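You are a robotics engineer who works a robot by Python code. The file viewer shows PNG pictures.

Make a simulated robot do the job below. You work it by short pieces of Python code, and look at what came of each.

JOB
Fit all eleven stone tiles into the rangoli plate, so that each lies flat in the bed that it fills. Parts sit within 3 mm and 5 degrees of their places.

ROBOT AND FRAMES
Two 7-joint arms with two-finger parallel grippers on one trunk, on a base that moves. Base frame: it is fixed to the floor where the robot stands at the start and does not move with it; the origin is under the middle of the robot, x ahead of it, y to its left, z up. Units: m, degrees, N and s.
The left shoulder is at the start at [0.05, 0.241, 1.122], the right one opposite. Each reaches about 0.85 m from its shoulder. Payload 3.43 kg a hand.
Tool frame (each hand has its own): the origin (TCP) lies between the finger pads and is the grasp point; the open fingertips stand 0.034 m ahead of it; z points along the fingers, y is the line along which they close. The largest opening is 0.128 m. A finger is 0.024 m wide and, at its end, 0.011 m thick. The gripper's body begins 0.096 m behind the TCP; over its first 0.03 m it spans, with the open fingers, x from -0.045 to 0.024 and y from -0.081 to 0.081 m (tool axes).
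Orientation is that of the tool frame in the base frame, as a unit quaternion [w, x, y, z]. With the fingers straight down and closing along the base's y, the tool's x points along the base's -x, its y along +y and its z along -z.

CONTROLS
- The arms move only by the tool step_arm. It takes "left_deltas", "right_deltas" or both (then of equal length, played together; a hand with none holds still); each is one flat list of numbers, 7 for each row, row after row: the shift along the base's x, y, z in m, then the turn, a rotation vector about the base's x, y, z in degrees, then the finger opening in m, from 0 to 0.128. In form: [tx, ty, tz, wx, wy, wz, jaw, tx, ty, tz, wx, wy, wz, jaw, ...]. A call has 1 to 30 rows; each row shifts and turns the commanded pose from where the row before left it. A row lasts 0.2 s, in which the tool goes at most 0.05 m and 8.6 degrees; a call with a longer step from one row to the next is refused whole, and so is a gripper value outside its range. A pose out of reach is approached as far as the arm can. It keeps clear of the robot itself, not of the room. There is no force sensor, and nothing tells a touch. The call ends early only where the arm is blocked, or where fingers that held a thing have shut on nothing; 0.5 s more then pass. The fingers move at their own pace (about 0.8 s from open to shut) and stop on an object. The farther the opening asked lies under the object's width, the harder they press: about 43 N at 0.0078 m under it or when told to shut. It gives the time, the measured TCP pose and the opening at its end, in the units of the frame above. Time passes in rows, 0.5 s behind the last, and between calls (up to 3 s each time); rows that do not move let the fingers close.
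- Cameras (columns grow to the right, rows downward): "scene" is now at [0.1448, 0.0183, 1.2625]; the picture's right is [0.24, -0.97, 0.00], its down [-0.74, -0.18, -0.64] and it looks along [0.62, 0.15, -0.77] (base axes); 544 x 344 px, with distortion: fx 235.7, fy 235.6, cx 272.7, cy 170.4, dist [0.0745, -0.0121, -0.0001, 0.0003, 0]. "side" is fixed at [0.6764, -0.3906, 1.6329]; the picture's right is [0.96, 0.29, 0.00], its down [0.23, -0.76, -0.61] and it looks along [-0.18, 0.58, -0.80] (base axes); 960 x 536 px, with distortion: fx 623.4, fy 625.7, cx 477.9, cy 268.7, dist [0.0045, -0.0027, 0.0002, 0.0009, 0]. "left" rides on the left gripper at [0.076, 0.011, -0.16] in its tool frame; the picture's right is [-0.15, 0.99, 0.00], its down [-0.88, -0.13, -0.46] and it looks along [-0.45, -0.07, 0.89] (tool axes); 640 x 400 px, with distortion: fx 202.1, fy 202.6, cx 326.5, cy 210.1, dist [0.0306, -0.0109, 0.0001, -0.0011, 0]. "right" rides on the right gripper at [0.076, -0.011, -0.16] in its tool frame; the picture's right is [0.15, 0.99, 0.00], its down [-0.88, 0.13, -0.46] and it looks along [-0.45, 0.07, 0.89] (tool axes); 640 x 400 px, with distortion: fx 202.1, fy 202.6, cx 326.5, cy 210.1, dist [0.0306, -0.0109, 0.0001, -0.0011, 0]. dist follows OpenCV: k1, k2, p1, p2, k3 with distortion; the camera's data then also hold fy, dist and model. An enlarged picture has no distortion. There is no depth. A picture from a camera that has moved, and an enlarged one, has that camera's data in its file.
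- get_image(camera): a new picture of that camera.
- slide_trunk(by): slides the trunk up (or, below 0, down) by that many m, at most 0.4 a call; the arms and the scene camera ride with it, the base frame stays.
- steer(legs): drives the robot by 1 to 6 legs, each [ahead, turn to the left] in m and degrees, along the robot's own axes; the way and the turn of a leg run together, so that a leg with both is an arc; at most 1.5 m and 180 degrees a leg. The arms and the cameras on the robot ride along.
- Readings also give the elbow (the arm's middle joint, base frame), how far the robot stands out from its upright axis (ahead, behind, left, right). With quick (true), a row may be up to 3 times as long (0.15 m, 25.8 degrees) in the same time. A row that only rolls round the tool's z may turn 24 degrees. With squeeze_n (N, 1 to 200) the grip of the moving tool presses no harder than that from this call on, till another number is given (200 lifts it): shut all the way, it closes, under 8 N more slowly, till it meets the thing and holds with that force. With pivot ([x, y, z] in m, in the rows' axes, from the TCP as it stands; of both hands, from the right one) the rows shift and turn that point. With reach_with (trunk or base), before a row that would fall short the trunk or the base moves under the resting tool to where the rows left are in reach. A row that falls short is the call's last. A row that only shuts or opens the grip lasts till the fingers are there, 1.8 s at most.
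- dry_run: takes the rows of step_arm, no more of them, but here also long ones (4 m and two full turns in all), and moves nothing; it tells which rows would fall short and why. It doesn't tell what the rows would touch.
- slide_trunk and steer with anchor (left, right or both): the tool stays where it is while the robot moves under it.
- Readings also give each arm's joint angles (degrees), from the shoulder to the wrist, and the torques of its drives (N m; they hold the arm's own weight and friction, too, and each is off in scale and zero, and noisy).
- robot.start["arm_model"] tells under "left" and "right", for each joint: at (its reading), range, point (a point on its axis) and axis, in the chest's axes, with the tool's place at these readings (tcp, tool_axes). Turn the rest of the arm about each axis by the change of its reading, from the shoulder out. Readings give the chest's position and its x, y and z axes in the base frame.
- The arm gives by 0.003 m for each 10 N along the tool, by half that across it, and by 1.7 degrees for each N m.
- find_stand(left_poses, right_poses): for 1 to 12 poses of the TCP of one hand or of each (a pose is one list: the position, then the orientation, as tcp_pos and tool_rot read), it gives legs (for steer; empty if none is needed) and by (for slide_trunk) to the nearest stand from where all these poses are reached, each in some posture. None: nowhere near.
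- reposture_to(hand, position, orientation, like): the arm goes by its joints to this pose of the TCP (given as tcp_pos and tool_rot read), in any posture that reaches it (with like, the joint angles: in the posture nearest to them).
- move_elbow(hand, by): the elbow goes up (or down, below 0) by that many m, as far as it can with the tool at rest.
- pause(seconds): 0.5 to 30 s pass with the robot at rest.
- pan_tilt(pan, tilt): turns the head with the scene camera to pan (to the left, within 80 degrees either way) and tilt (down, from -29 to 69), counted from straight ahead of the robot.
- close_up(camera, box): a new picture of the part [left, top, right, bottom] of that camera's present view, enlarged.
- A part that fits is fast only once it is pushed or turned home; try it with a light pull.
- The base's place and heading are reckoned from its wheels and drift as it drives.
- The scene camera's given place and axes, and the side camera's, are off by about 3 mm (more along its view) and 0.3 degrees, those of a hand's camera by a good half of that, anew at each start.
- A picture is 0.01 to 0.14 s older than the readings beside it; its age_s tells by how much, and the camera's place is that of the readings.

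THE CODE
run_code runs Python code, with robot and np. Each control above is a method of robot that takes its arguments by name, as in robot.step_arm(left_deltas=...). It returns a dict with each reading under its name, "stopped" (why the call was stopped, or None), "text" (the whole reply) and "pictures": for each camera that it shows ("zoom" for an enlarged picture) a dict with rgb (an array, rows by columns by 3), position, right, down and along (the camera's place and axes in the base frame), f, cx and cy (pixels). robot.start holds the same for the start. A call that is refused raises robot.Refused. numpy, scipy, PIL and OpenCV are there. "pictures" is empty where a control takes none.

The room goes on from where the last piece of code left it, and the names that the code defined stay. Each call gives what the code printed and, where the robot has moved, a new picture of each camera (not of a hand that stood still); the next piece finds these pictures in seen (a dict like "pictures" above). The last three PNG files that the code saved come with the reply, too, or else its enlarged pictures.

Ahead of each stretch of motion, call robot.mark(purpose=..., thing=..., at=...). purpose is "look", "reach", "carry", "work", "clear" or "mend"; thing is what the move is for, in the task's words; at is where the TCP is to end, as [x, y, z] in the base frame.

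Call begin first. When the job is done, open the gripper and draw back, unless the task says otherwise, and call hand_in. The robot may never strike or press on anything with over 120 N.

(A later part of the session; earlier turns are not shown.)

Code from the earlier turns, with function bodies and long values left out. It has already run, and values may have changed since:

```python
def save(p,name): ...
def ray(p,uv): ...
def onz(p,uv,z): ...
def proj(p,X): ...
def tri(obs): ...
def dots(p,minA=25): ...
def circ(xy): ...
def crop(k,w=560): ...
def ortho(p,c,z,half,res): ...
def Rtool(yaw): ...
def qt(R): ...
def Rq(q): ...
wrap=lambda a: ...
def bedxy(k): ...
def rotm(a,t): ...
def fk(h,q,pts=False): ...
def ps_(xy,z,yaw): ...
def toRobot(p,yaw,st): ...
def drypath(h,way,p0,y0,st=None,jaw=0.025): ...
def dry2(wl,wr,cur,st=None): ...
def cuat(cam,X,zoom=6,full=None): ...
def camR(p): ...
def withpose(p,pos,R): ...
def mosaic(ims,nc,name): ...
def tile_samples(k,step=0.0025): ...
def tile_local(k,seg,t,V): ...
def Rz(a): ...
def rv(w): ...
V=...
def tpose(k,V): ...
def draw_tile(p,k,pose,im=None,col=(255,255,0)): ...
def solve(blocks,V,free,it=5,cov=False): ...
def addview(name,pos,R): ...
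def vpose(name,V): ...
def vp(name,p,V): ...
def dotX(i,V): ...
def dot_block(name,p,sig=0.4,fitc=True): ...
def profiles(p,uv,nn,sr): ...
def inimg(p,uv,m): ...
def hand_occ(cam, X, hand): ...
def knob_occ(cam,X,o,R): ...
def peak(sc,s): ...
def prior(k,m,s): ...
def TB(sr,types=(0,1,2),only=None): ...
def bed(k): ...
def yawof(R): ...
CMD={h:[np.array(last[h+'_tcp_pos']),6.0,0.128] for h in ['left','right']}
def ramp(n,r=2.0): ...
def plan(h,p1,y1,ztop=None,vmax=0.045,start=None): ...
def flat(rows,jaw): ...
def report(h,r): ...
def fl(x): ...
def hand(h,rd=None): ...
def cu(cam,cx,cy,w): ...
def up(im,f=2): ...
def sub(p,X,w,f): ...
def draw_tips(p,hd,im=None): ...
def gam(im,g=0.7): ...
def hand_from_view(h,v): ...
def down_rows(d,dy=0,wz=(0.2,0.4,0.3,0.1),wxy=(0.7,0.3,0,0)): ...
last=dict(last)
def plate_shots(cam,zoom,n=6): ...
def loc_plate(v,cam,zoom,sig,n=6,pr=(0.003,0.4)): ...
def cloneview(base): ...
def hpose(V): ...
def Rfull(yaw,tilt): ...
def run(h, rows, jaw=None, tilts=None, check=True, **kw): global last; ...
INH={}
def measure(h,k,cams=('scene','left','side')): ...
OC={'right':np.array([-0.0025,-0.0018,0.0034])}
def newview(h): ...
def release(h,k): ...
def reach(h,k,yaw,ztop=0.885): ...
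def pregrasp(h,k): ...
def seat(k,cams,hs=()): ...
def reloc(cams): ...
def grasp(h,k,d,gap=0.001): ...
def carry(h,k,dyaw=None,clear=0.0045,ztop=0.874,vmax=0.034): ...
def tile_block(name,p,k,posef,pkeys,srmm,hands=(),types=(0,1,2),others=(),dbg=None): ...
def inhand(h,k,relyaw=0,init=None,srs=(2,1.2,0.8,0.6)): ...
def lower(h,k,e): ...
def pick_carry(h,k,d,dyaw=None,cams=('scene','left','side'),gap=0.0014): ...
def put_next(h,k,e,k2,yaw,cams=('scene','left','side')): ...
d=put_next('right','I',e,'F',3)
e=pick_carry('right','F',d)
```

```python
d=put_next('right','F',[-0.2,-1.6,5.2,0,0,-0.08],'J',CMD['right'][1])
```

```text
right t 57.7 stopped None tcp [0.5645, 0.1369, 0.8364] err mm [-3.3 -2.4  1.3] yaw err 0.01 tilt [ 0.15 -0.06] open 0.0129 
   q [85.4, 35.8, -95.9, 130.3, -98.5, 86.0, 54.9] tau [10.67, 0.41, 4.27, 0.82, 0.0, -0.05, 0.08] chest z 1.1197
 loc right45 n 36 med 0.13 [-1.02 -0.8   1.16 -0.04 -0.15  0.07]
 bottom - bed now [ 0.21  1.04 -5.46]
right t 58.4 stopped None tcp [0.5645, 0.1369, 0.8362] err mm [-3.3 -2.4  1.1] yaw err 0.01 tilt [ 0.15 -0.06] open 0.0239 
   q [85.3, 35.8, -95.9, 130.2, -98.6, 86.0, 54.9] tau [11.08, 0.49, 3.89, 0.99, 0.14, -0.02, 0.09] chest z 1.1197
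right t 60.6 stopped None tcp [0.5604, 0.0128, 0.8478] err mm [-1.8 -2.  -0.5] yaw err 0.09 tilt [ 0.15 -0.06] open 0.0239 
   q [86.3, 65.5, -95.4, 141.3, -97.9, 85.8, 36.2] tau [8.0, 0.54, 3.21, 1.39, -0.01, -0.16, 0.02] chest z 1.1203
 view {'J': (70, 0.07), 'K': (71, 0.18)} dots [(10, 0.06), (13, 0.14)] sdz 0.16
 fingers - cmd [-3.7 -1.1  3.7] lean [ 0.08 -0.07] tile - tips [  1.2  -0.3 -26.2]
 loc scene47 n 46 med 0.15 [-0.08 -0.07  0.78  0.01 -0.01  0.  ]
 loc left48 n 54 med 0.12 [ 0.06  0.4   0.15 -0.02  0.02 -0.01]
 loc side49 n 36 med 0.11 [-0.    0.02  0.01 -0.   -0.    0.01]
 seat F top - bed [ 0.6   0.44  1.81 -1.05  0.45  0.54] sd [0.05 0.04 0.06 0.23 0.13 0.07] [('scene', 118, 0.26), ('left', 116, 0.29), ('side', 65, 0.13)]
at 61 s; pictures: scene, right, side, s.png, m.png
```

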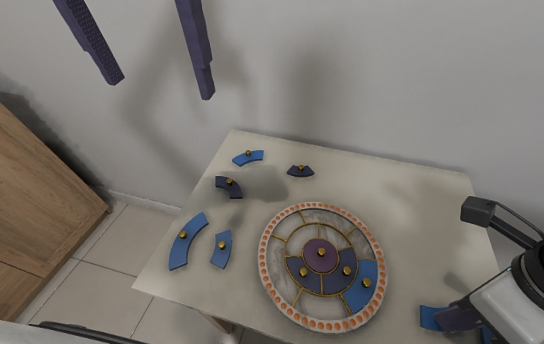

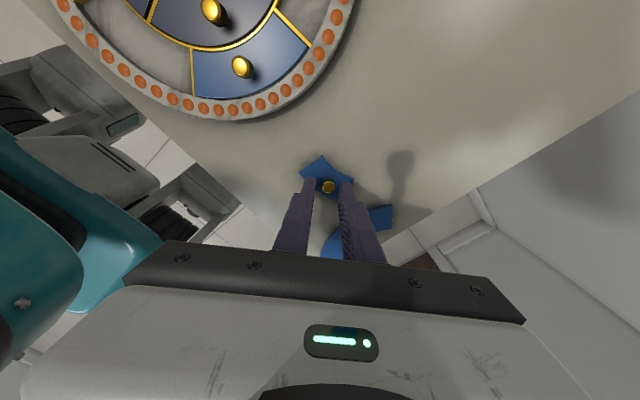

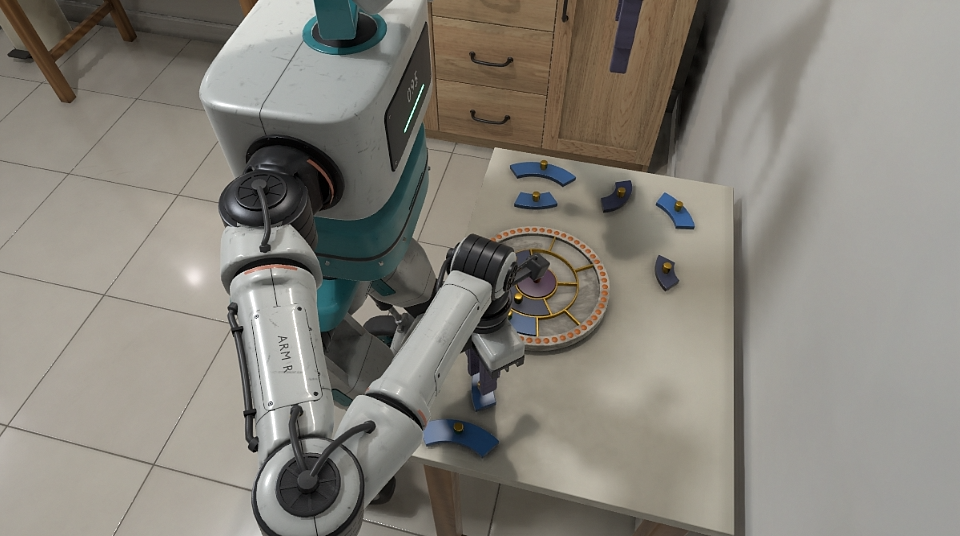

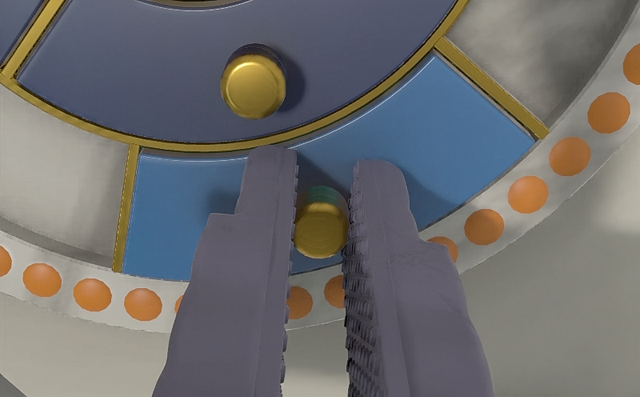

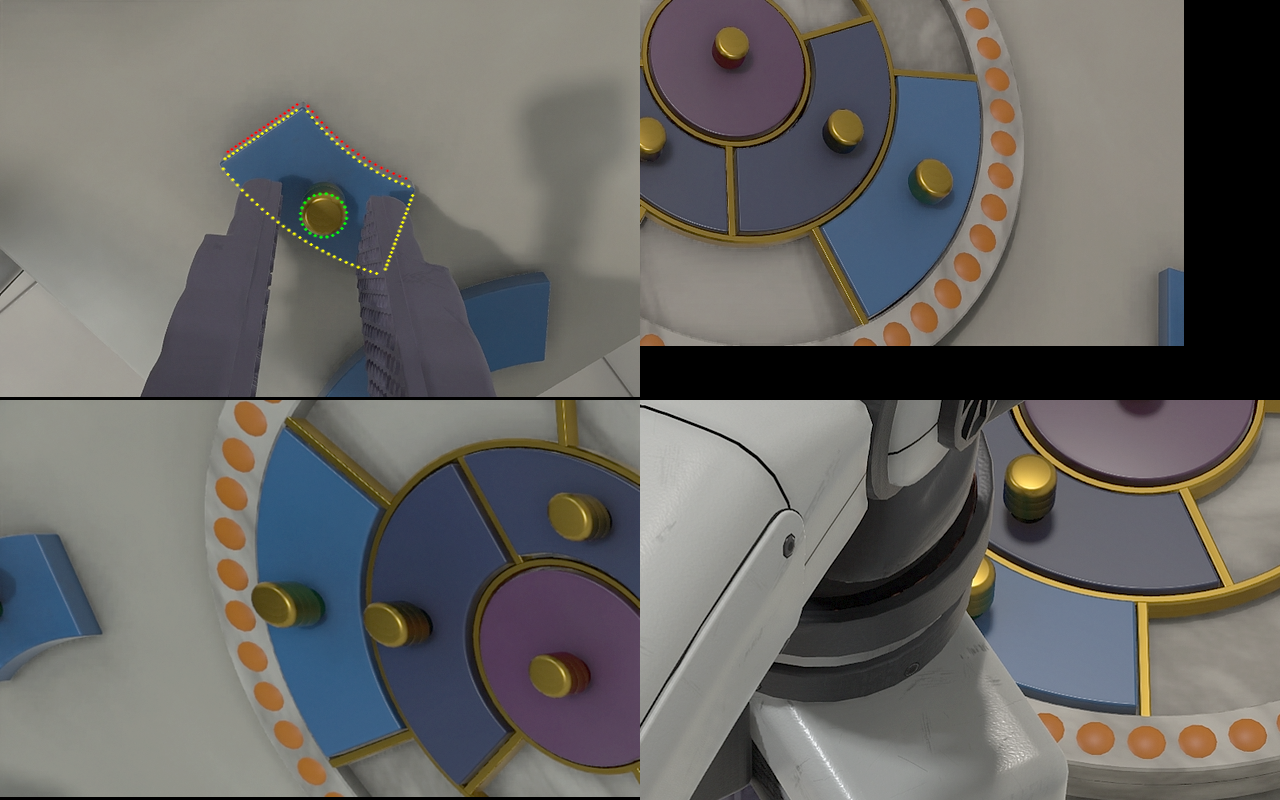

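```python
OC['right']=np.array([-0.0027,-0.0015,0.0036])
e=pick_carry('right','J',d)
```

```text
right t 62.8 stopped None tcp [0.5601, 0.0114, 0.8232] err mm [-3.3 -3.1 -0.3] yaw err 0.09 tilt [ 0.04 -0.11] open 0.0129 
   q [82.6, 65.1, -97.6, 140.1, -103.1, 83.4, 35.9] tau [8.2, 0.82, 3.99, 1.19, 0.04, 0.09, -0.01] chest z 1.1203
 in hand [ -0.71   0.03  -1.47  -0.06  -0.31 -27.66] sd [0.17 0.08 0.46 0.44 0.73 0.29] n 54 med 0.10
right t 66.9 stopped None tcp [0.641, 0.1471, 0.8472] err mm [-2.6 -1.9  0.5] yaw err 0.04 tilt [0.25 0.06] open 0.0129 
   q [86.8, 34.1, -93.8, 115.3, -95.0, 86.1, -65.4] tau [12.93, 0.48, 4.83, 0.68, 0.05, -0.03, 0.13] chest z 1.1223
 in hand [ -0.17   0.06  -1.97   0.08   0.13 -27.81] sd [0.18 0.09 0.46 0.44 0.75 0.31] n 52 med 0.11
 loc right50 n 37 med 0.08 [-0.57 -0.84  0.33 -0.01 -0.21  0.06]
 loc scene51 n 39 med 0.12 [-0.04  0.23  0.55 -0.02 -0.01  0.01]
 loc left52 n 46 med 0.28 [ 0.22 -0.11 -0.66 -0.05  0.02  0.05]
 loc side53 n 33 med 0.14 [-0.01  0.01  0.01 -0.    0.    0.  ]
 fingers - reading [-0.1 -0.4  3.7] fingers - cmd [-2.7 -2.3  4.2] yaw-cmd 0.06 lean [ 0.21 -0.01]
 bottom - bed, hand cam [ 0.66 -0.99  4.63  0.13 -0.13 -0.21]
 bottom - bed, all cams [ 0.53 -0.85  4.84 -0.12 -0.23  0.01] sd [0.04 0.05 0.1  0.31 0.25 0.14] [('right', 54, 0.22), ('scene', 111, 0.21), ('left', 130, 0.2), ('side', 40, 0.41)]
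at 67 s; pictures: scene, right, side, g.png, m.png
```

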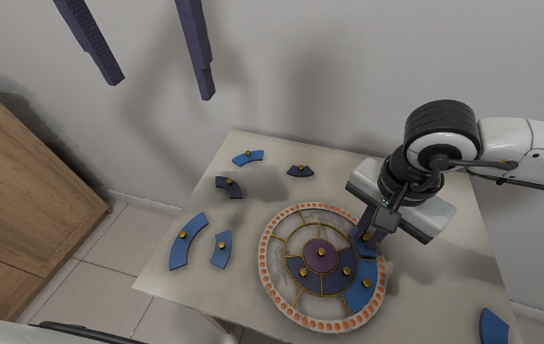

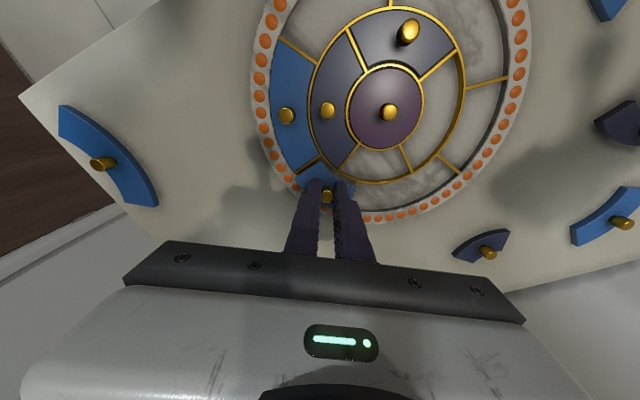

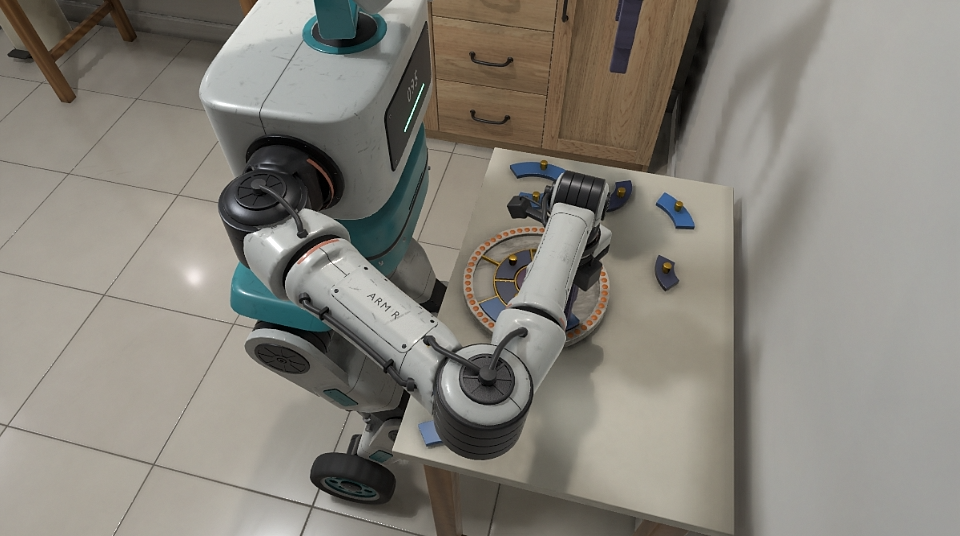

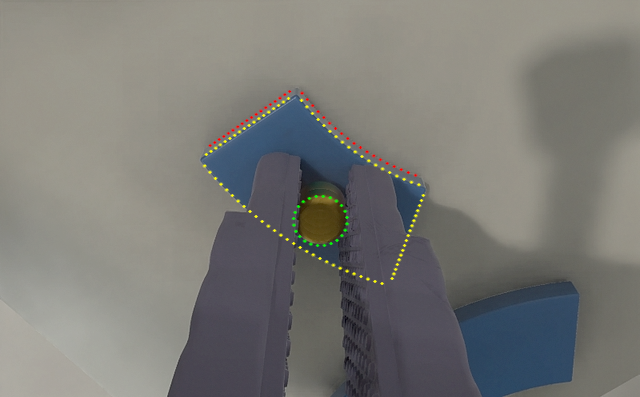

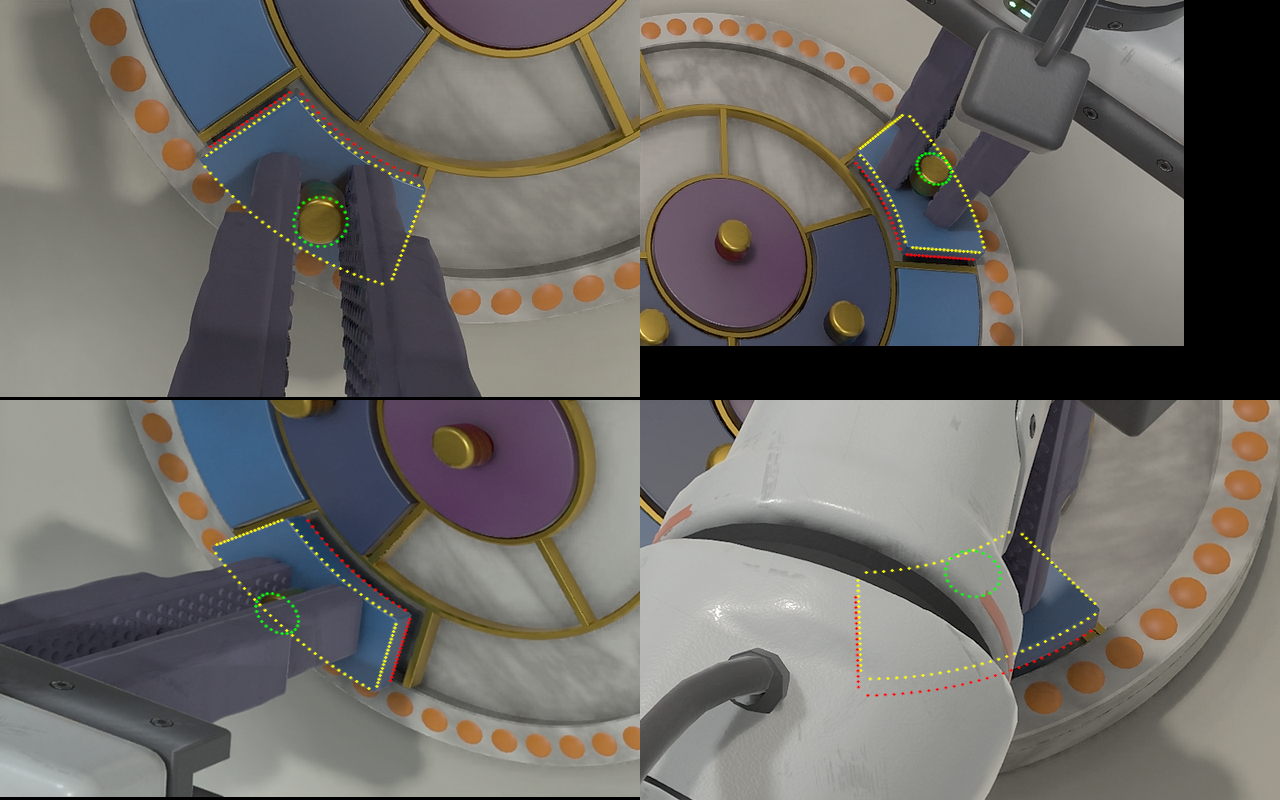

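```python
e=measure('right','J')
```

```text
loc right54 n 37 med 0.07 [-0.59 -0.84  0.33 -0.01 -0.21  0.06]
 loc scene55 n 39 med 0.11 [ 0.06  0.09  0.01 -0.01  0.01 -0.  ]
 loc left56 n 46 med 0.17 [-0.33 -0.05  0.39  0.04 -0.04 -0.03]
 loc side57 n 33 med 0.15 [-0.01  0.01  0.02 -0.   -0.    0.  ]
 fingers - reading [-0.1 -0.4  3.7] fingers - cmd [-2.7 -2.3  4.2] yaw-cmd 0.06 lean [ 0.21 -0.01]
 bottom - bed, hand cam [ 0.66 -0.99  4.63  0.13 -0.13 -0.21]
 bottom - bed, all cams [ 0.43 -0.83  4.94 -0.29 -0.2  -0.05] sd [0.04 0.05 0.1  0.31 0.25 0.14] [('right', 54, 0.34), ('scene', 112, 0.22), ('left', 130, 0.23), ('side', 41, 0.25)]
at 67 s; pictures: m.png
```

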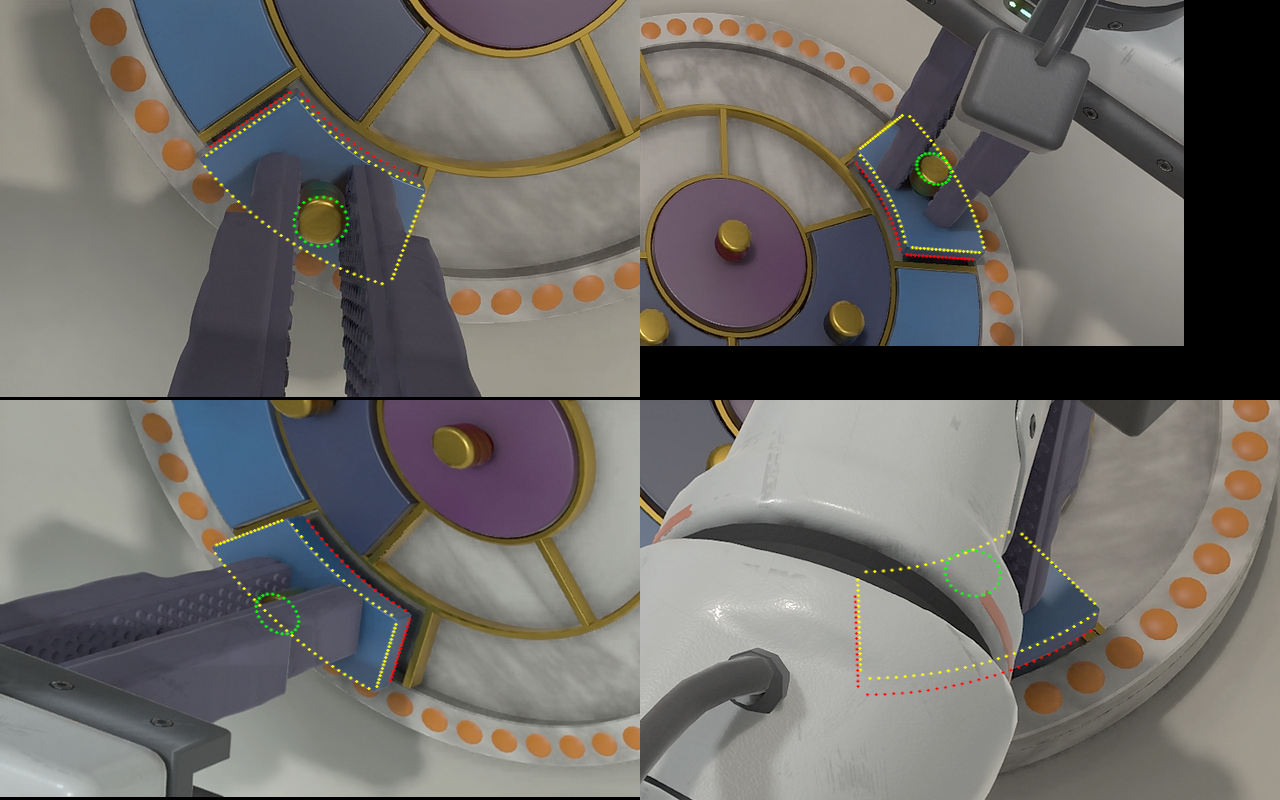

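```python
o,_=tpose('K',V);p=o+[0,0,0.06]-OC['right']
print(robot.dry_run(right_deltas=flat(np.vstack([plan('right',p,CMD['right'][1],0.878),[[0,0,-0.025,0],[0,0,0.05,0]]]),0.024))['text'])
d=put_next('right','J',[0.45,-0.75,4.8,0,0,-0.08],'K',CMD['right'][1])
```

```text
every row is in reach
right t 67.9 stopped None tcp [0.6417, 0.1469, 0.837] err mm [-1.5 -2.9  1.6] yaw err 0.07 tilt [0.36 0.03] open 0.0129 
   q [85.7, 33.9, -94.6, 115.2, -96.6, 85.3, -65.2] tau [11.62, 1.17, 4.14, 1.95, 0.65, 0.08, 0.03] chest z 1.1222
 loc right58 n 33 med 0.08 [-1.12 -1.09  1.02  0.02 -0.3   0.02]
 bottom - bed now [-0.31 -0.23 -5.71]
right t 68.7 stopped None tcp [0.6395, 0.1463, 0.8352] err mm [-3.7 -3.5 -0.2] yaw err 0.07 tilt [-0.14 -0.08] open 0.024 
   q [85.7, 33.8, -94.6, 114.9, -96.2, 85.4, -65.4] tau [12.99, -0.46, 4.8, 0.13, 0.1, 0.12, 0.04] chest z 1.1222
right t 71.5 stopped None tcp [0.5458, -0.0596, 0.8486] err mm [-3.2 -1.   0.4] yaw err 0.27 tilt [ 0.11 -0.03] open 0.024 
   q [84.1, 84.7, -93.8, 143.8, -98.3, 84.7, -87.5] tau [6.36, 1.18, 3.79, 1.04, 0.02, 0.16, 0.06] chest z 1.1224
 view {'K': (111, 0.18)} dots [(18, 0.11), (8, 0.08), (17, 0.07)] sdz 0.13
 fingers - cmd [-2.9 -0.5  4. ] lean [0.03 0.05] tile - tips [  0.2  -1.  -26.4]
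 loc scene60 n 46 med 0.11 [-0.03 -0.07  0.1   0.    0.   -0.01]
 loc left61 n 54 med 0.14 [ 0.14  0.15  0.23  0.01  0.01 -0.04]
 loc side62 n 49 med 0.13 [-0.02  0.01  0.04 -0.    0.   -0.  ]
 seat J top - bed [-0.33  0.02  1.92 -0.35  0.24  0.01] sd [0.05 0.05 0.07 0.25 0.21 0.14] [('scene', 109, 0.69), ('left', 106, 0.47), ('side', 83, 0.21)]
at 72 s; pictures: scene, right, side, s.png, m.png
```

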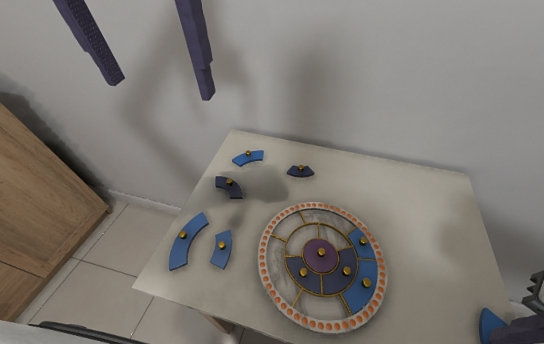

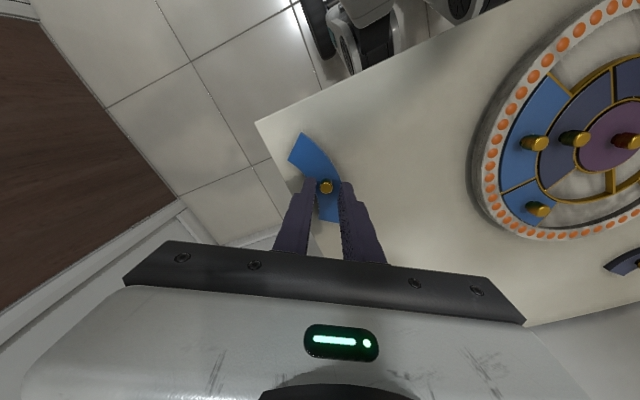

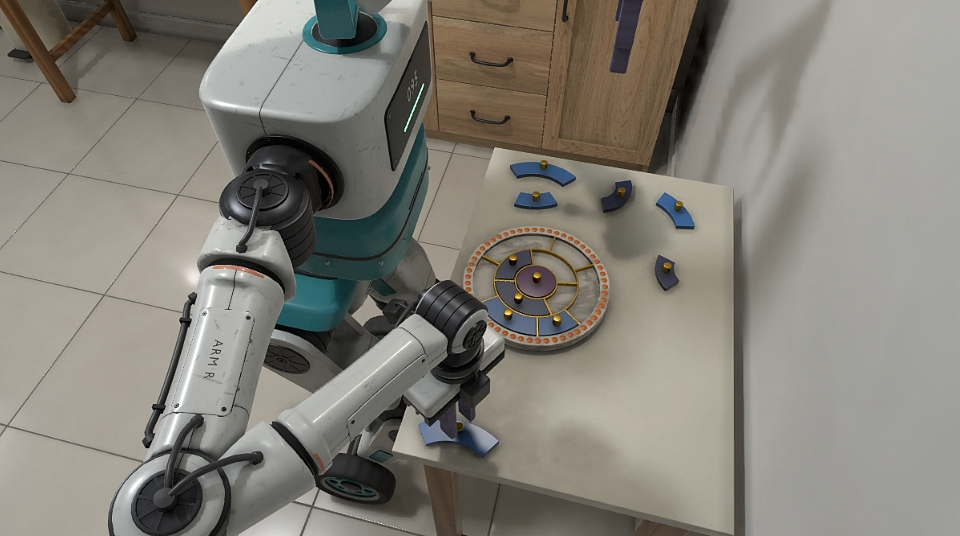

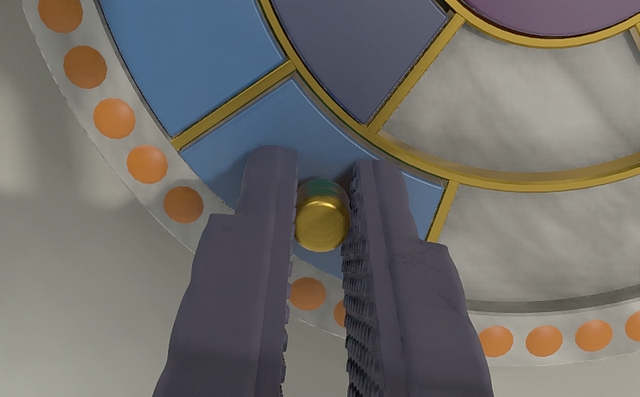

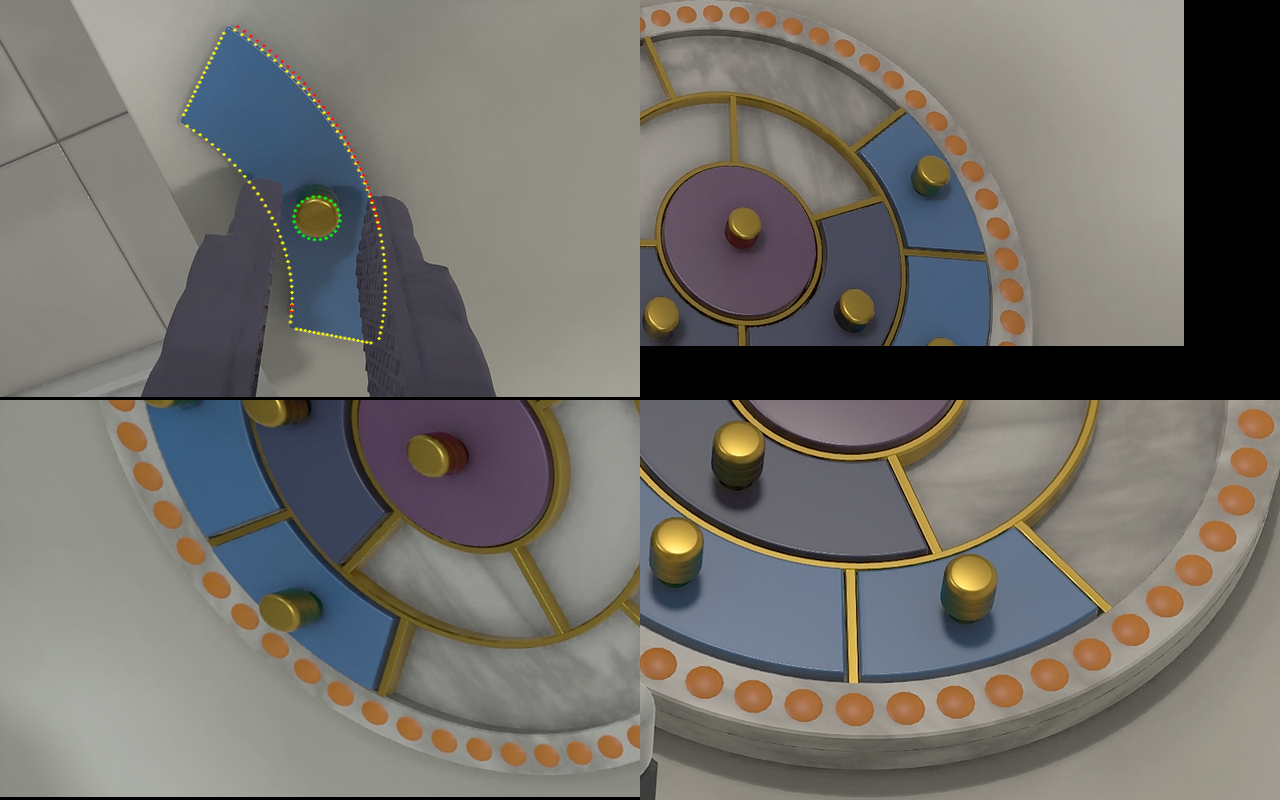

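```python
e=pick_carry('right','K',d)
```

```text
right t 73.9 stopped None tcp [0.5475, -0.0617, 0.8245] err mm [-1.7 -2.1  1.3] yaw err 0.27 tilt [ 0.11 -0.03] open 0.0128 
   q [80.4, 84.1, -96.2, 142.6, -103.3, 81.3, -87.4] tau [5.56, 1.93, 3.39, 0.94, 0.07, -0.15, 0.0] chest z 1.1223
 in hand [ -0.81   0.17  -2.11  -0.1    0.33 122.15] sd [0.12 0.1  0.49 0.42 0.52 0.24] n 78 med 0.07
right t 77.8 stopped None tcp [0.6781, 0.2194, 0.847] err mm [-1.4 -2.9  0.3] yaw err 0.11 tilt [0.26 0.01] open 0.0128 
   q [86.6, 19.5, -92.8, 98.2, -94.0, 86.7, 25.8] tau [15.07, 0.65, 5.04, 0.51, -0.04, -0.08, -0.01] chest z 1.1223
 in hand [ -0.96   0.18  -1.86  -0.05   0.03 122.37] sd [0.15 0.13 0.53 0.45 0.94 0.27] n 64 med 0.13
 loc right63 n 49 med 0.11 [-1.36 -0.7   1.05 -0.09 -0.36  0.09]
 loc scene64 n 38 med 0.14 [ 0.34  0.19 -0.08 -0.01  0.03 -0.01]
 loc left65 n 45 med 0.16 [ 0.28 -0.12 -0.32 -0.02  0.01 -0.02]
 loc side66 n 23 med 0.16 [-0.02 -0.    0.01 -0.   -0.   -0.  ]
 fingers - reading [-1.5  0.4  4.3] fingers - cmd [-3.  -2.5  4.6] yaw-cmd 0.09 lean [ 0.36 -0.09]
 bottom - bed, hand cam [ 0.11 -0.92  5.12 -0.03 -0.33  0.19]
 bottom - bed, all cams [-0.13 -0.99  4.37 -0.24 -0.31  0.11] sd [0.09 0.05 0.17 0.23 0.34 0.15] [('right', 61, 0.11), ('scene', 147, 0.16), ('left', 93, 0.15)]
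at 78 s; pictures: scene, right, side, g.png, m.png
```

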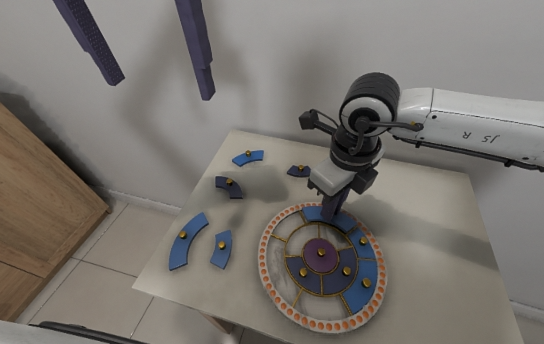

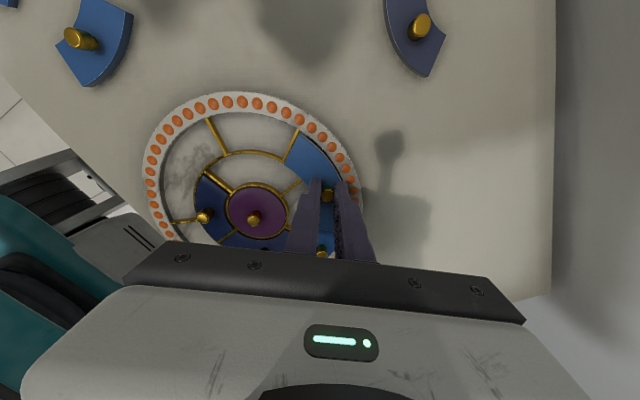

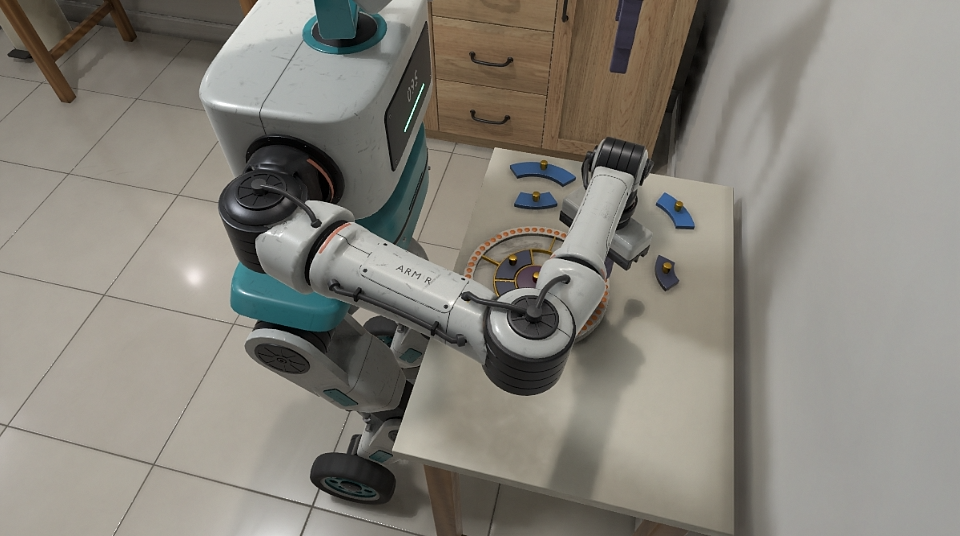

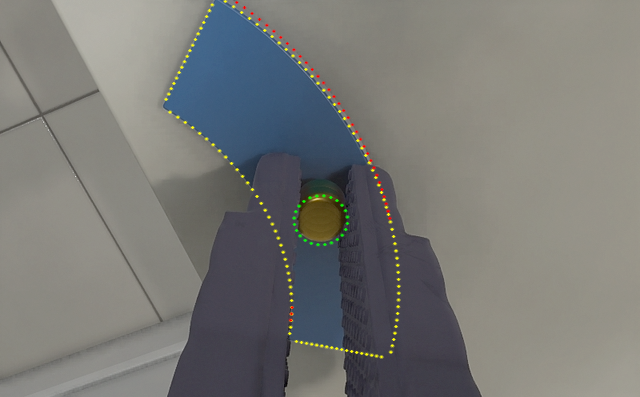

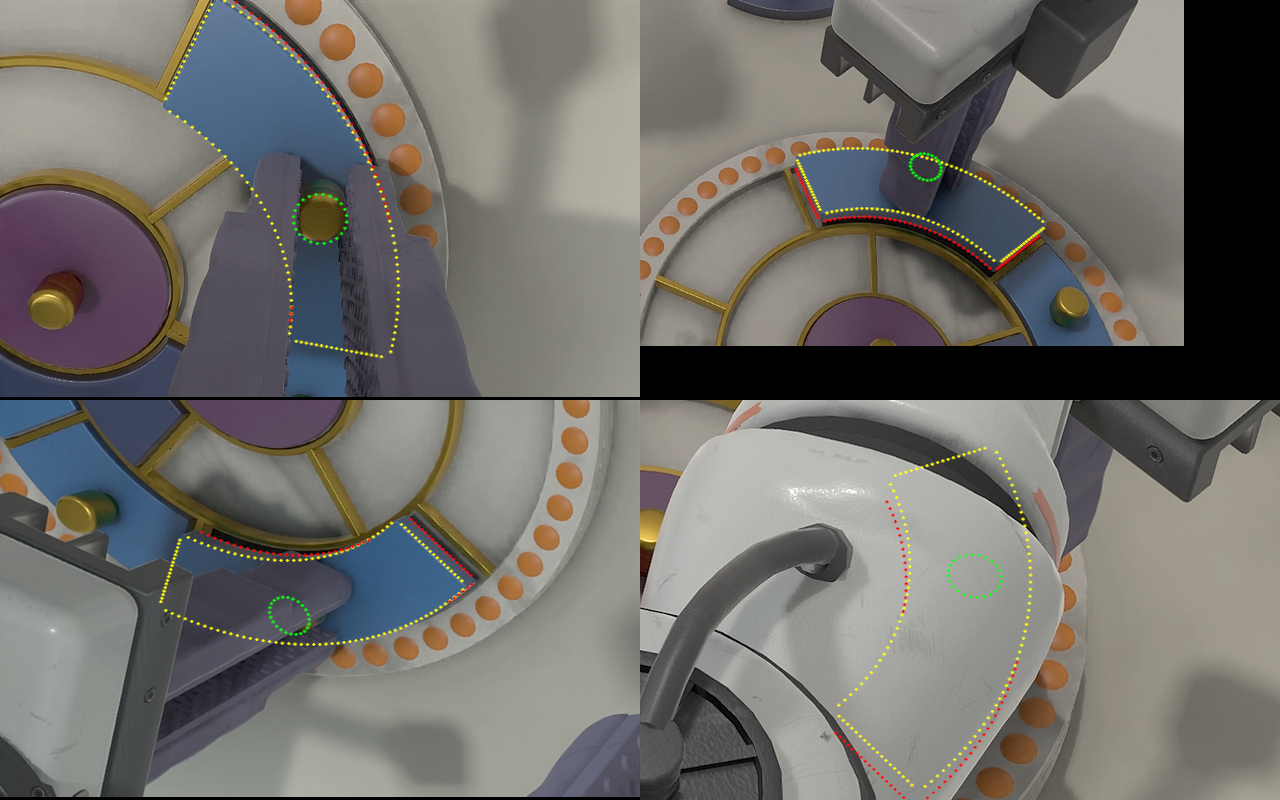

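```python
o,_=tpose('E',V);p=o+[0,0,0.06]-OC['right'];y=CMD['right'][1]
t=robot.dry_run(right_deltas=flat(np.vstack([plan('right',p,y,0.878),[[0,0,-0.025,0],[0,0,0.05,0],[*(bed('E')[0]-o)[:2],0,142.6],[0,0,-0.04,0]]]),0.024))['text'];print(t)
assert 'every row' in t
d=put_next('right','K',[-0.1,-0.9,4.5,0,0,0.12],'E',y)
```

```text
every row is in reach
right t 78.8 stopped None tcp [0.6786, 0.2216, 0.8355] err mm [-1.  -1.6 -0.2] yaw err 0.23 tilt [0.2  0.11] open 0.0128 
   q [85.5, 19.3, -93.5, 97.8, -95.1, 85.7, 25.6] tau [13.03, -0.92, 4.62, 0.16, 0.04, -0.27, 0.05] chest z 1.1224
 loc right67 n 43 med 0.08 [-1.5  -1.    1.32 -0.1  -0.34  0.27]
 bottom - bed now [ 0.03 -0.44 -6.2 ]
right t 79.6 stopped None tcp [0.6761, 0.2196, 0.8349] err mm [-3.5 -3.6 -0.8] yaw err 0.23 tilt [ 0.16 -0.04] open 0.0239 
   q [85.4, 19.4, -93.6, 98.0, -95.2, 85.6, 25.8] tau [14.11, 0.76, 4.87, 0.45, 0.07, 0.02, -0.03] chest z 1.1223
right t 82.0 stopped None tcp [0.7942, 0.3103, 0.8493] err mm [-1.1 -3.6  1.1] yaw err 0.21 tilt [ 0.11 -0.2 ] open 0.0239 
   q [86.4, -6.7, -91.5, 46.5, -92.0, 86.8, 0.1] tau [16.94, -0.08, 3.16, 0.63, -0.03, -0.14, 0.01] chest z 1.1223
 view {'A': (182, 0.49), 'B': (156, 0.32), 'C': (147, 0.27), 'D': (88, 0.48), 'E': (64, 0.22)} dots [] sdz 0.14
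 fingers - cmd [-3.9 -3.4  3.7] lean [ 0.25 -0.03] tile - tips [  1.    1.9 -26.1]
 loc scene69 n 46 med 0.14 [-0.3  -0.15  0.19  0.02 -0.02  0.01]
 loc left70 n 54 med 0.18 [-0.27  0.09  0.18  0.   -0.02  0.02]
 loc side71 n 34 med 0.13 [ 0.01  0.02  0.01  0.    0.   -0.  ]
 seat K top - bed [-0.13 -0.36  1.92  0.14 -1.42 -0.03] sd [0.04 0.05 0.07 0.09 0.29 0.06] [('scene', 161, 0.17), ('left', 152, 0.39), ('side', 131, 0.39)]
at 82 s; pictures: scene, right, side, s.png, m.png
```

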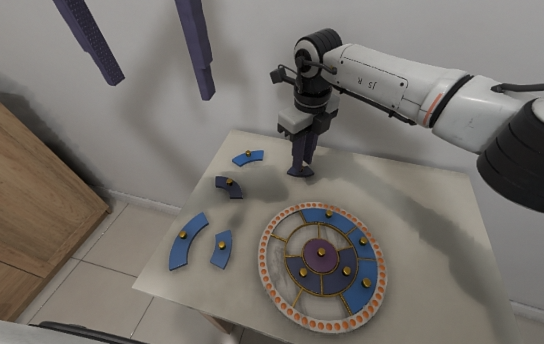

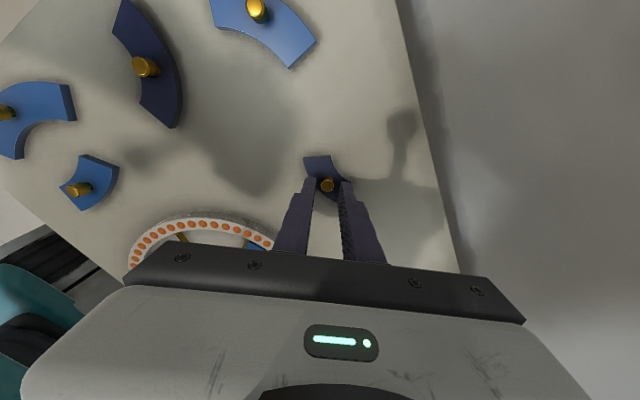

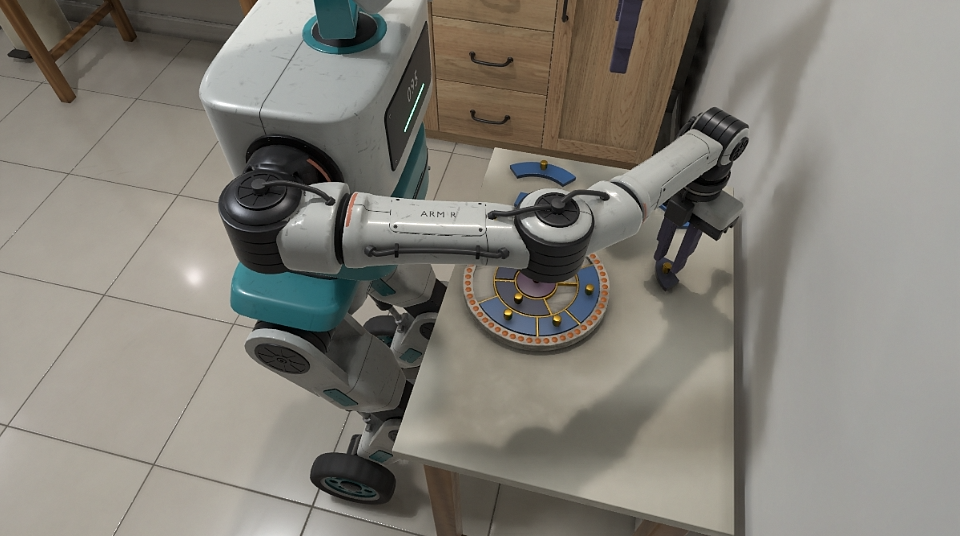

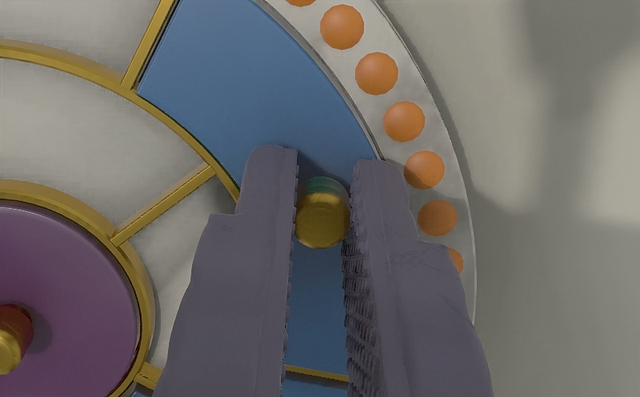

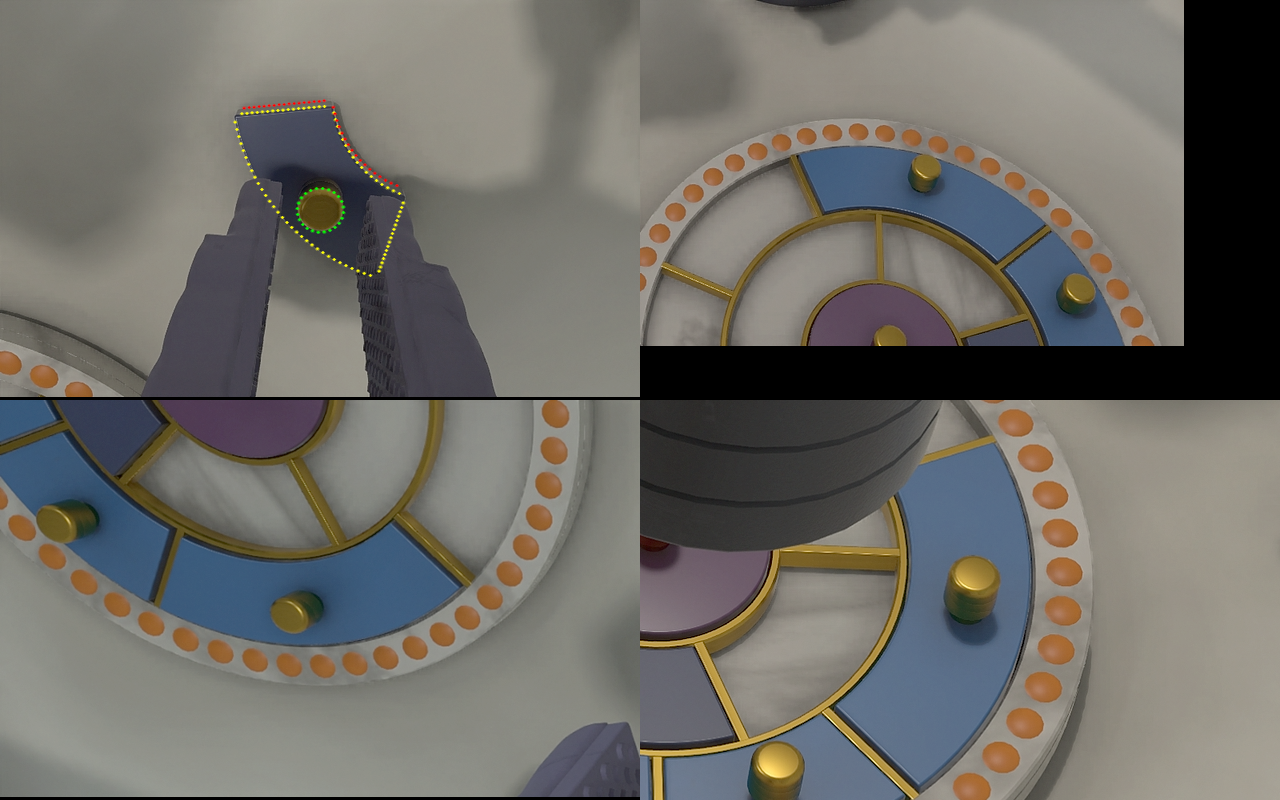

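```python
OC['right']=np.array([-0.0028,-0.0022,0.0039])
e=pick_carry('right','E',d)
```

```text
right t 84.3 stopped None tcp [0.7937, 0.3147, 0.8231] err mm [-2.6 -1.1 -0.5] yaw err 0.21 tilt [ 0.16 -0.04] open 0.0129 
   q [84.0, -8.0, -92.6, 44.0, -93.0, 84.5, -0.9] tau [17.07, 0.4, 3.41, 0.21, 0.21, 0.0, 0.04] chest z 1.1223
 in hand [  0.92  -0.07  -1.7   -0.02  -0.42 -42.22] sd [0.2  0.14 0.55 0.49 0.82 0.39] n 49 med 0.10
right t 89.4 stopped None tcp [0.6374, 0.2022, 0.8458] err mm [-2.8 -1.4 -0.6] yaw err 0.14 tilt [0.09 0.13] open 0.0129 
   q [87.4, 23.7, -94.3, 109.2, -94.1, 85.6, -110.3] tau [13.5, -0.55, 4.55, 0.12, 0.09, -0.03, 0.13] chest z 1.122
 in hand [  1.12  -0.17  -1.88   0.01   0.12 -42.9 ] sd [0.22 0.17 0.59 0.49 0.97 0.54] n 41 med 0.16
 loc right72 n 62 med 0.20 [-0.64 -0.27  0.05  0.19 -0.02  0.13]
 loc scene73 n 32 med 0.11 [ 0.03 -0.19 -0.39  0.01 -0.    0.01]
 loc left74 n 45 med 0.15 [-0.03 -0.1   0.06  0.01 -0.    0.01]
 loc side75 n 27 med 0.15 [-0.01  0.02 -0.01 -0.   -0.    0.  ]
 fingers - reading [-0.7 -0.4  4.8] fingers - cmd [-3.5 -1.8  4.1] yaw-cmd 0.13 lean [0.02 0.19]
 bottom - bed, hand cam [-0.46  0.54  4.33  0.16  0.1  -0.66]
 bottom - bed, all cams [-0.41  0.68  4.33 -0.07  0.17 -0.4 ] sd [0.08 0.1  0.22 0.42 0.42 0.23] [('right', 42, 0.15), ('scene', 53, 0.27), ('left', 66, 0.26)]
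at 89 s; pictures: scene, right, side, g.png, m.png
```

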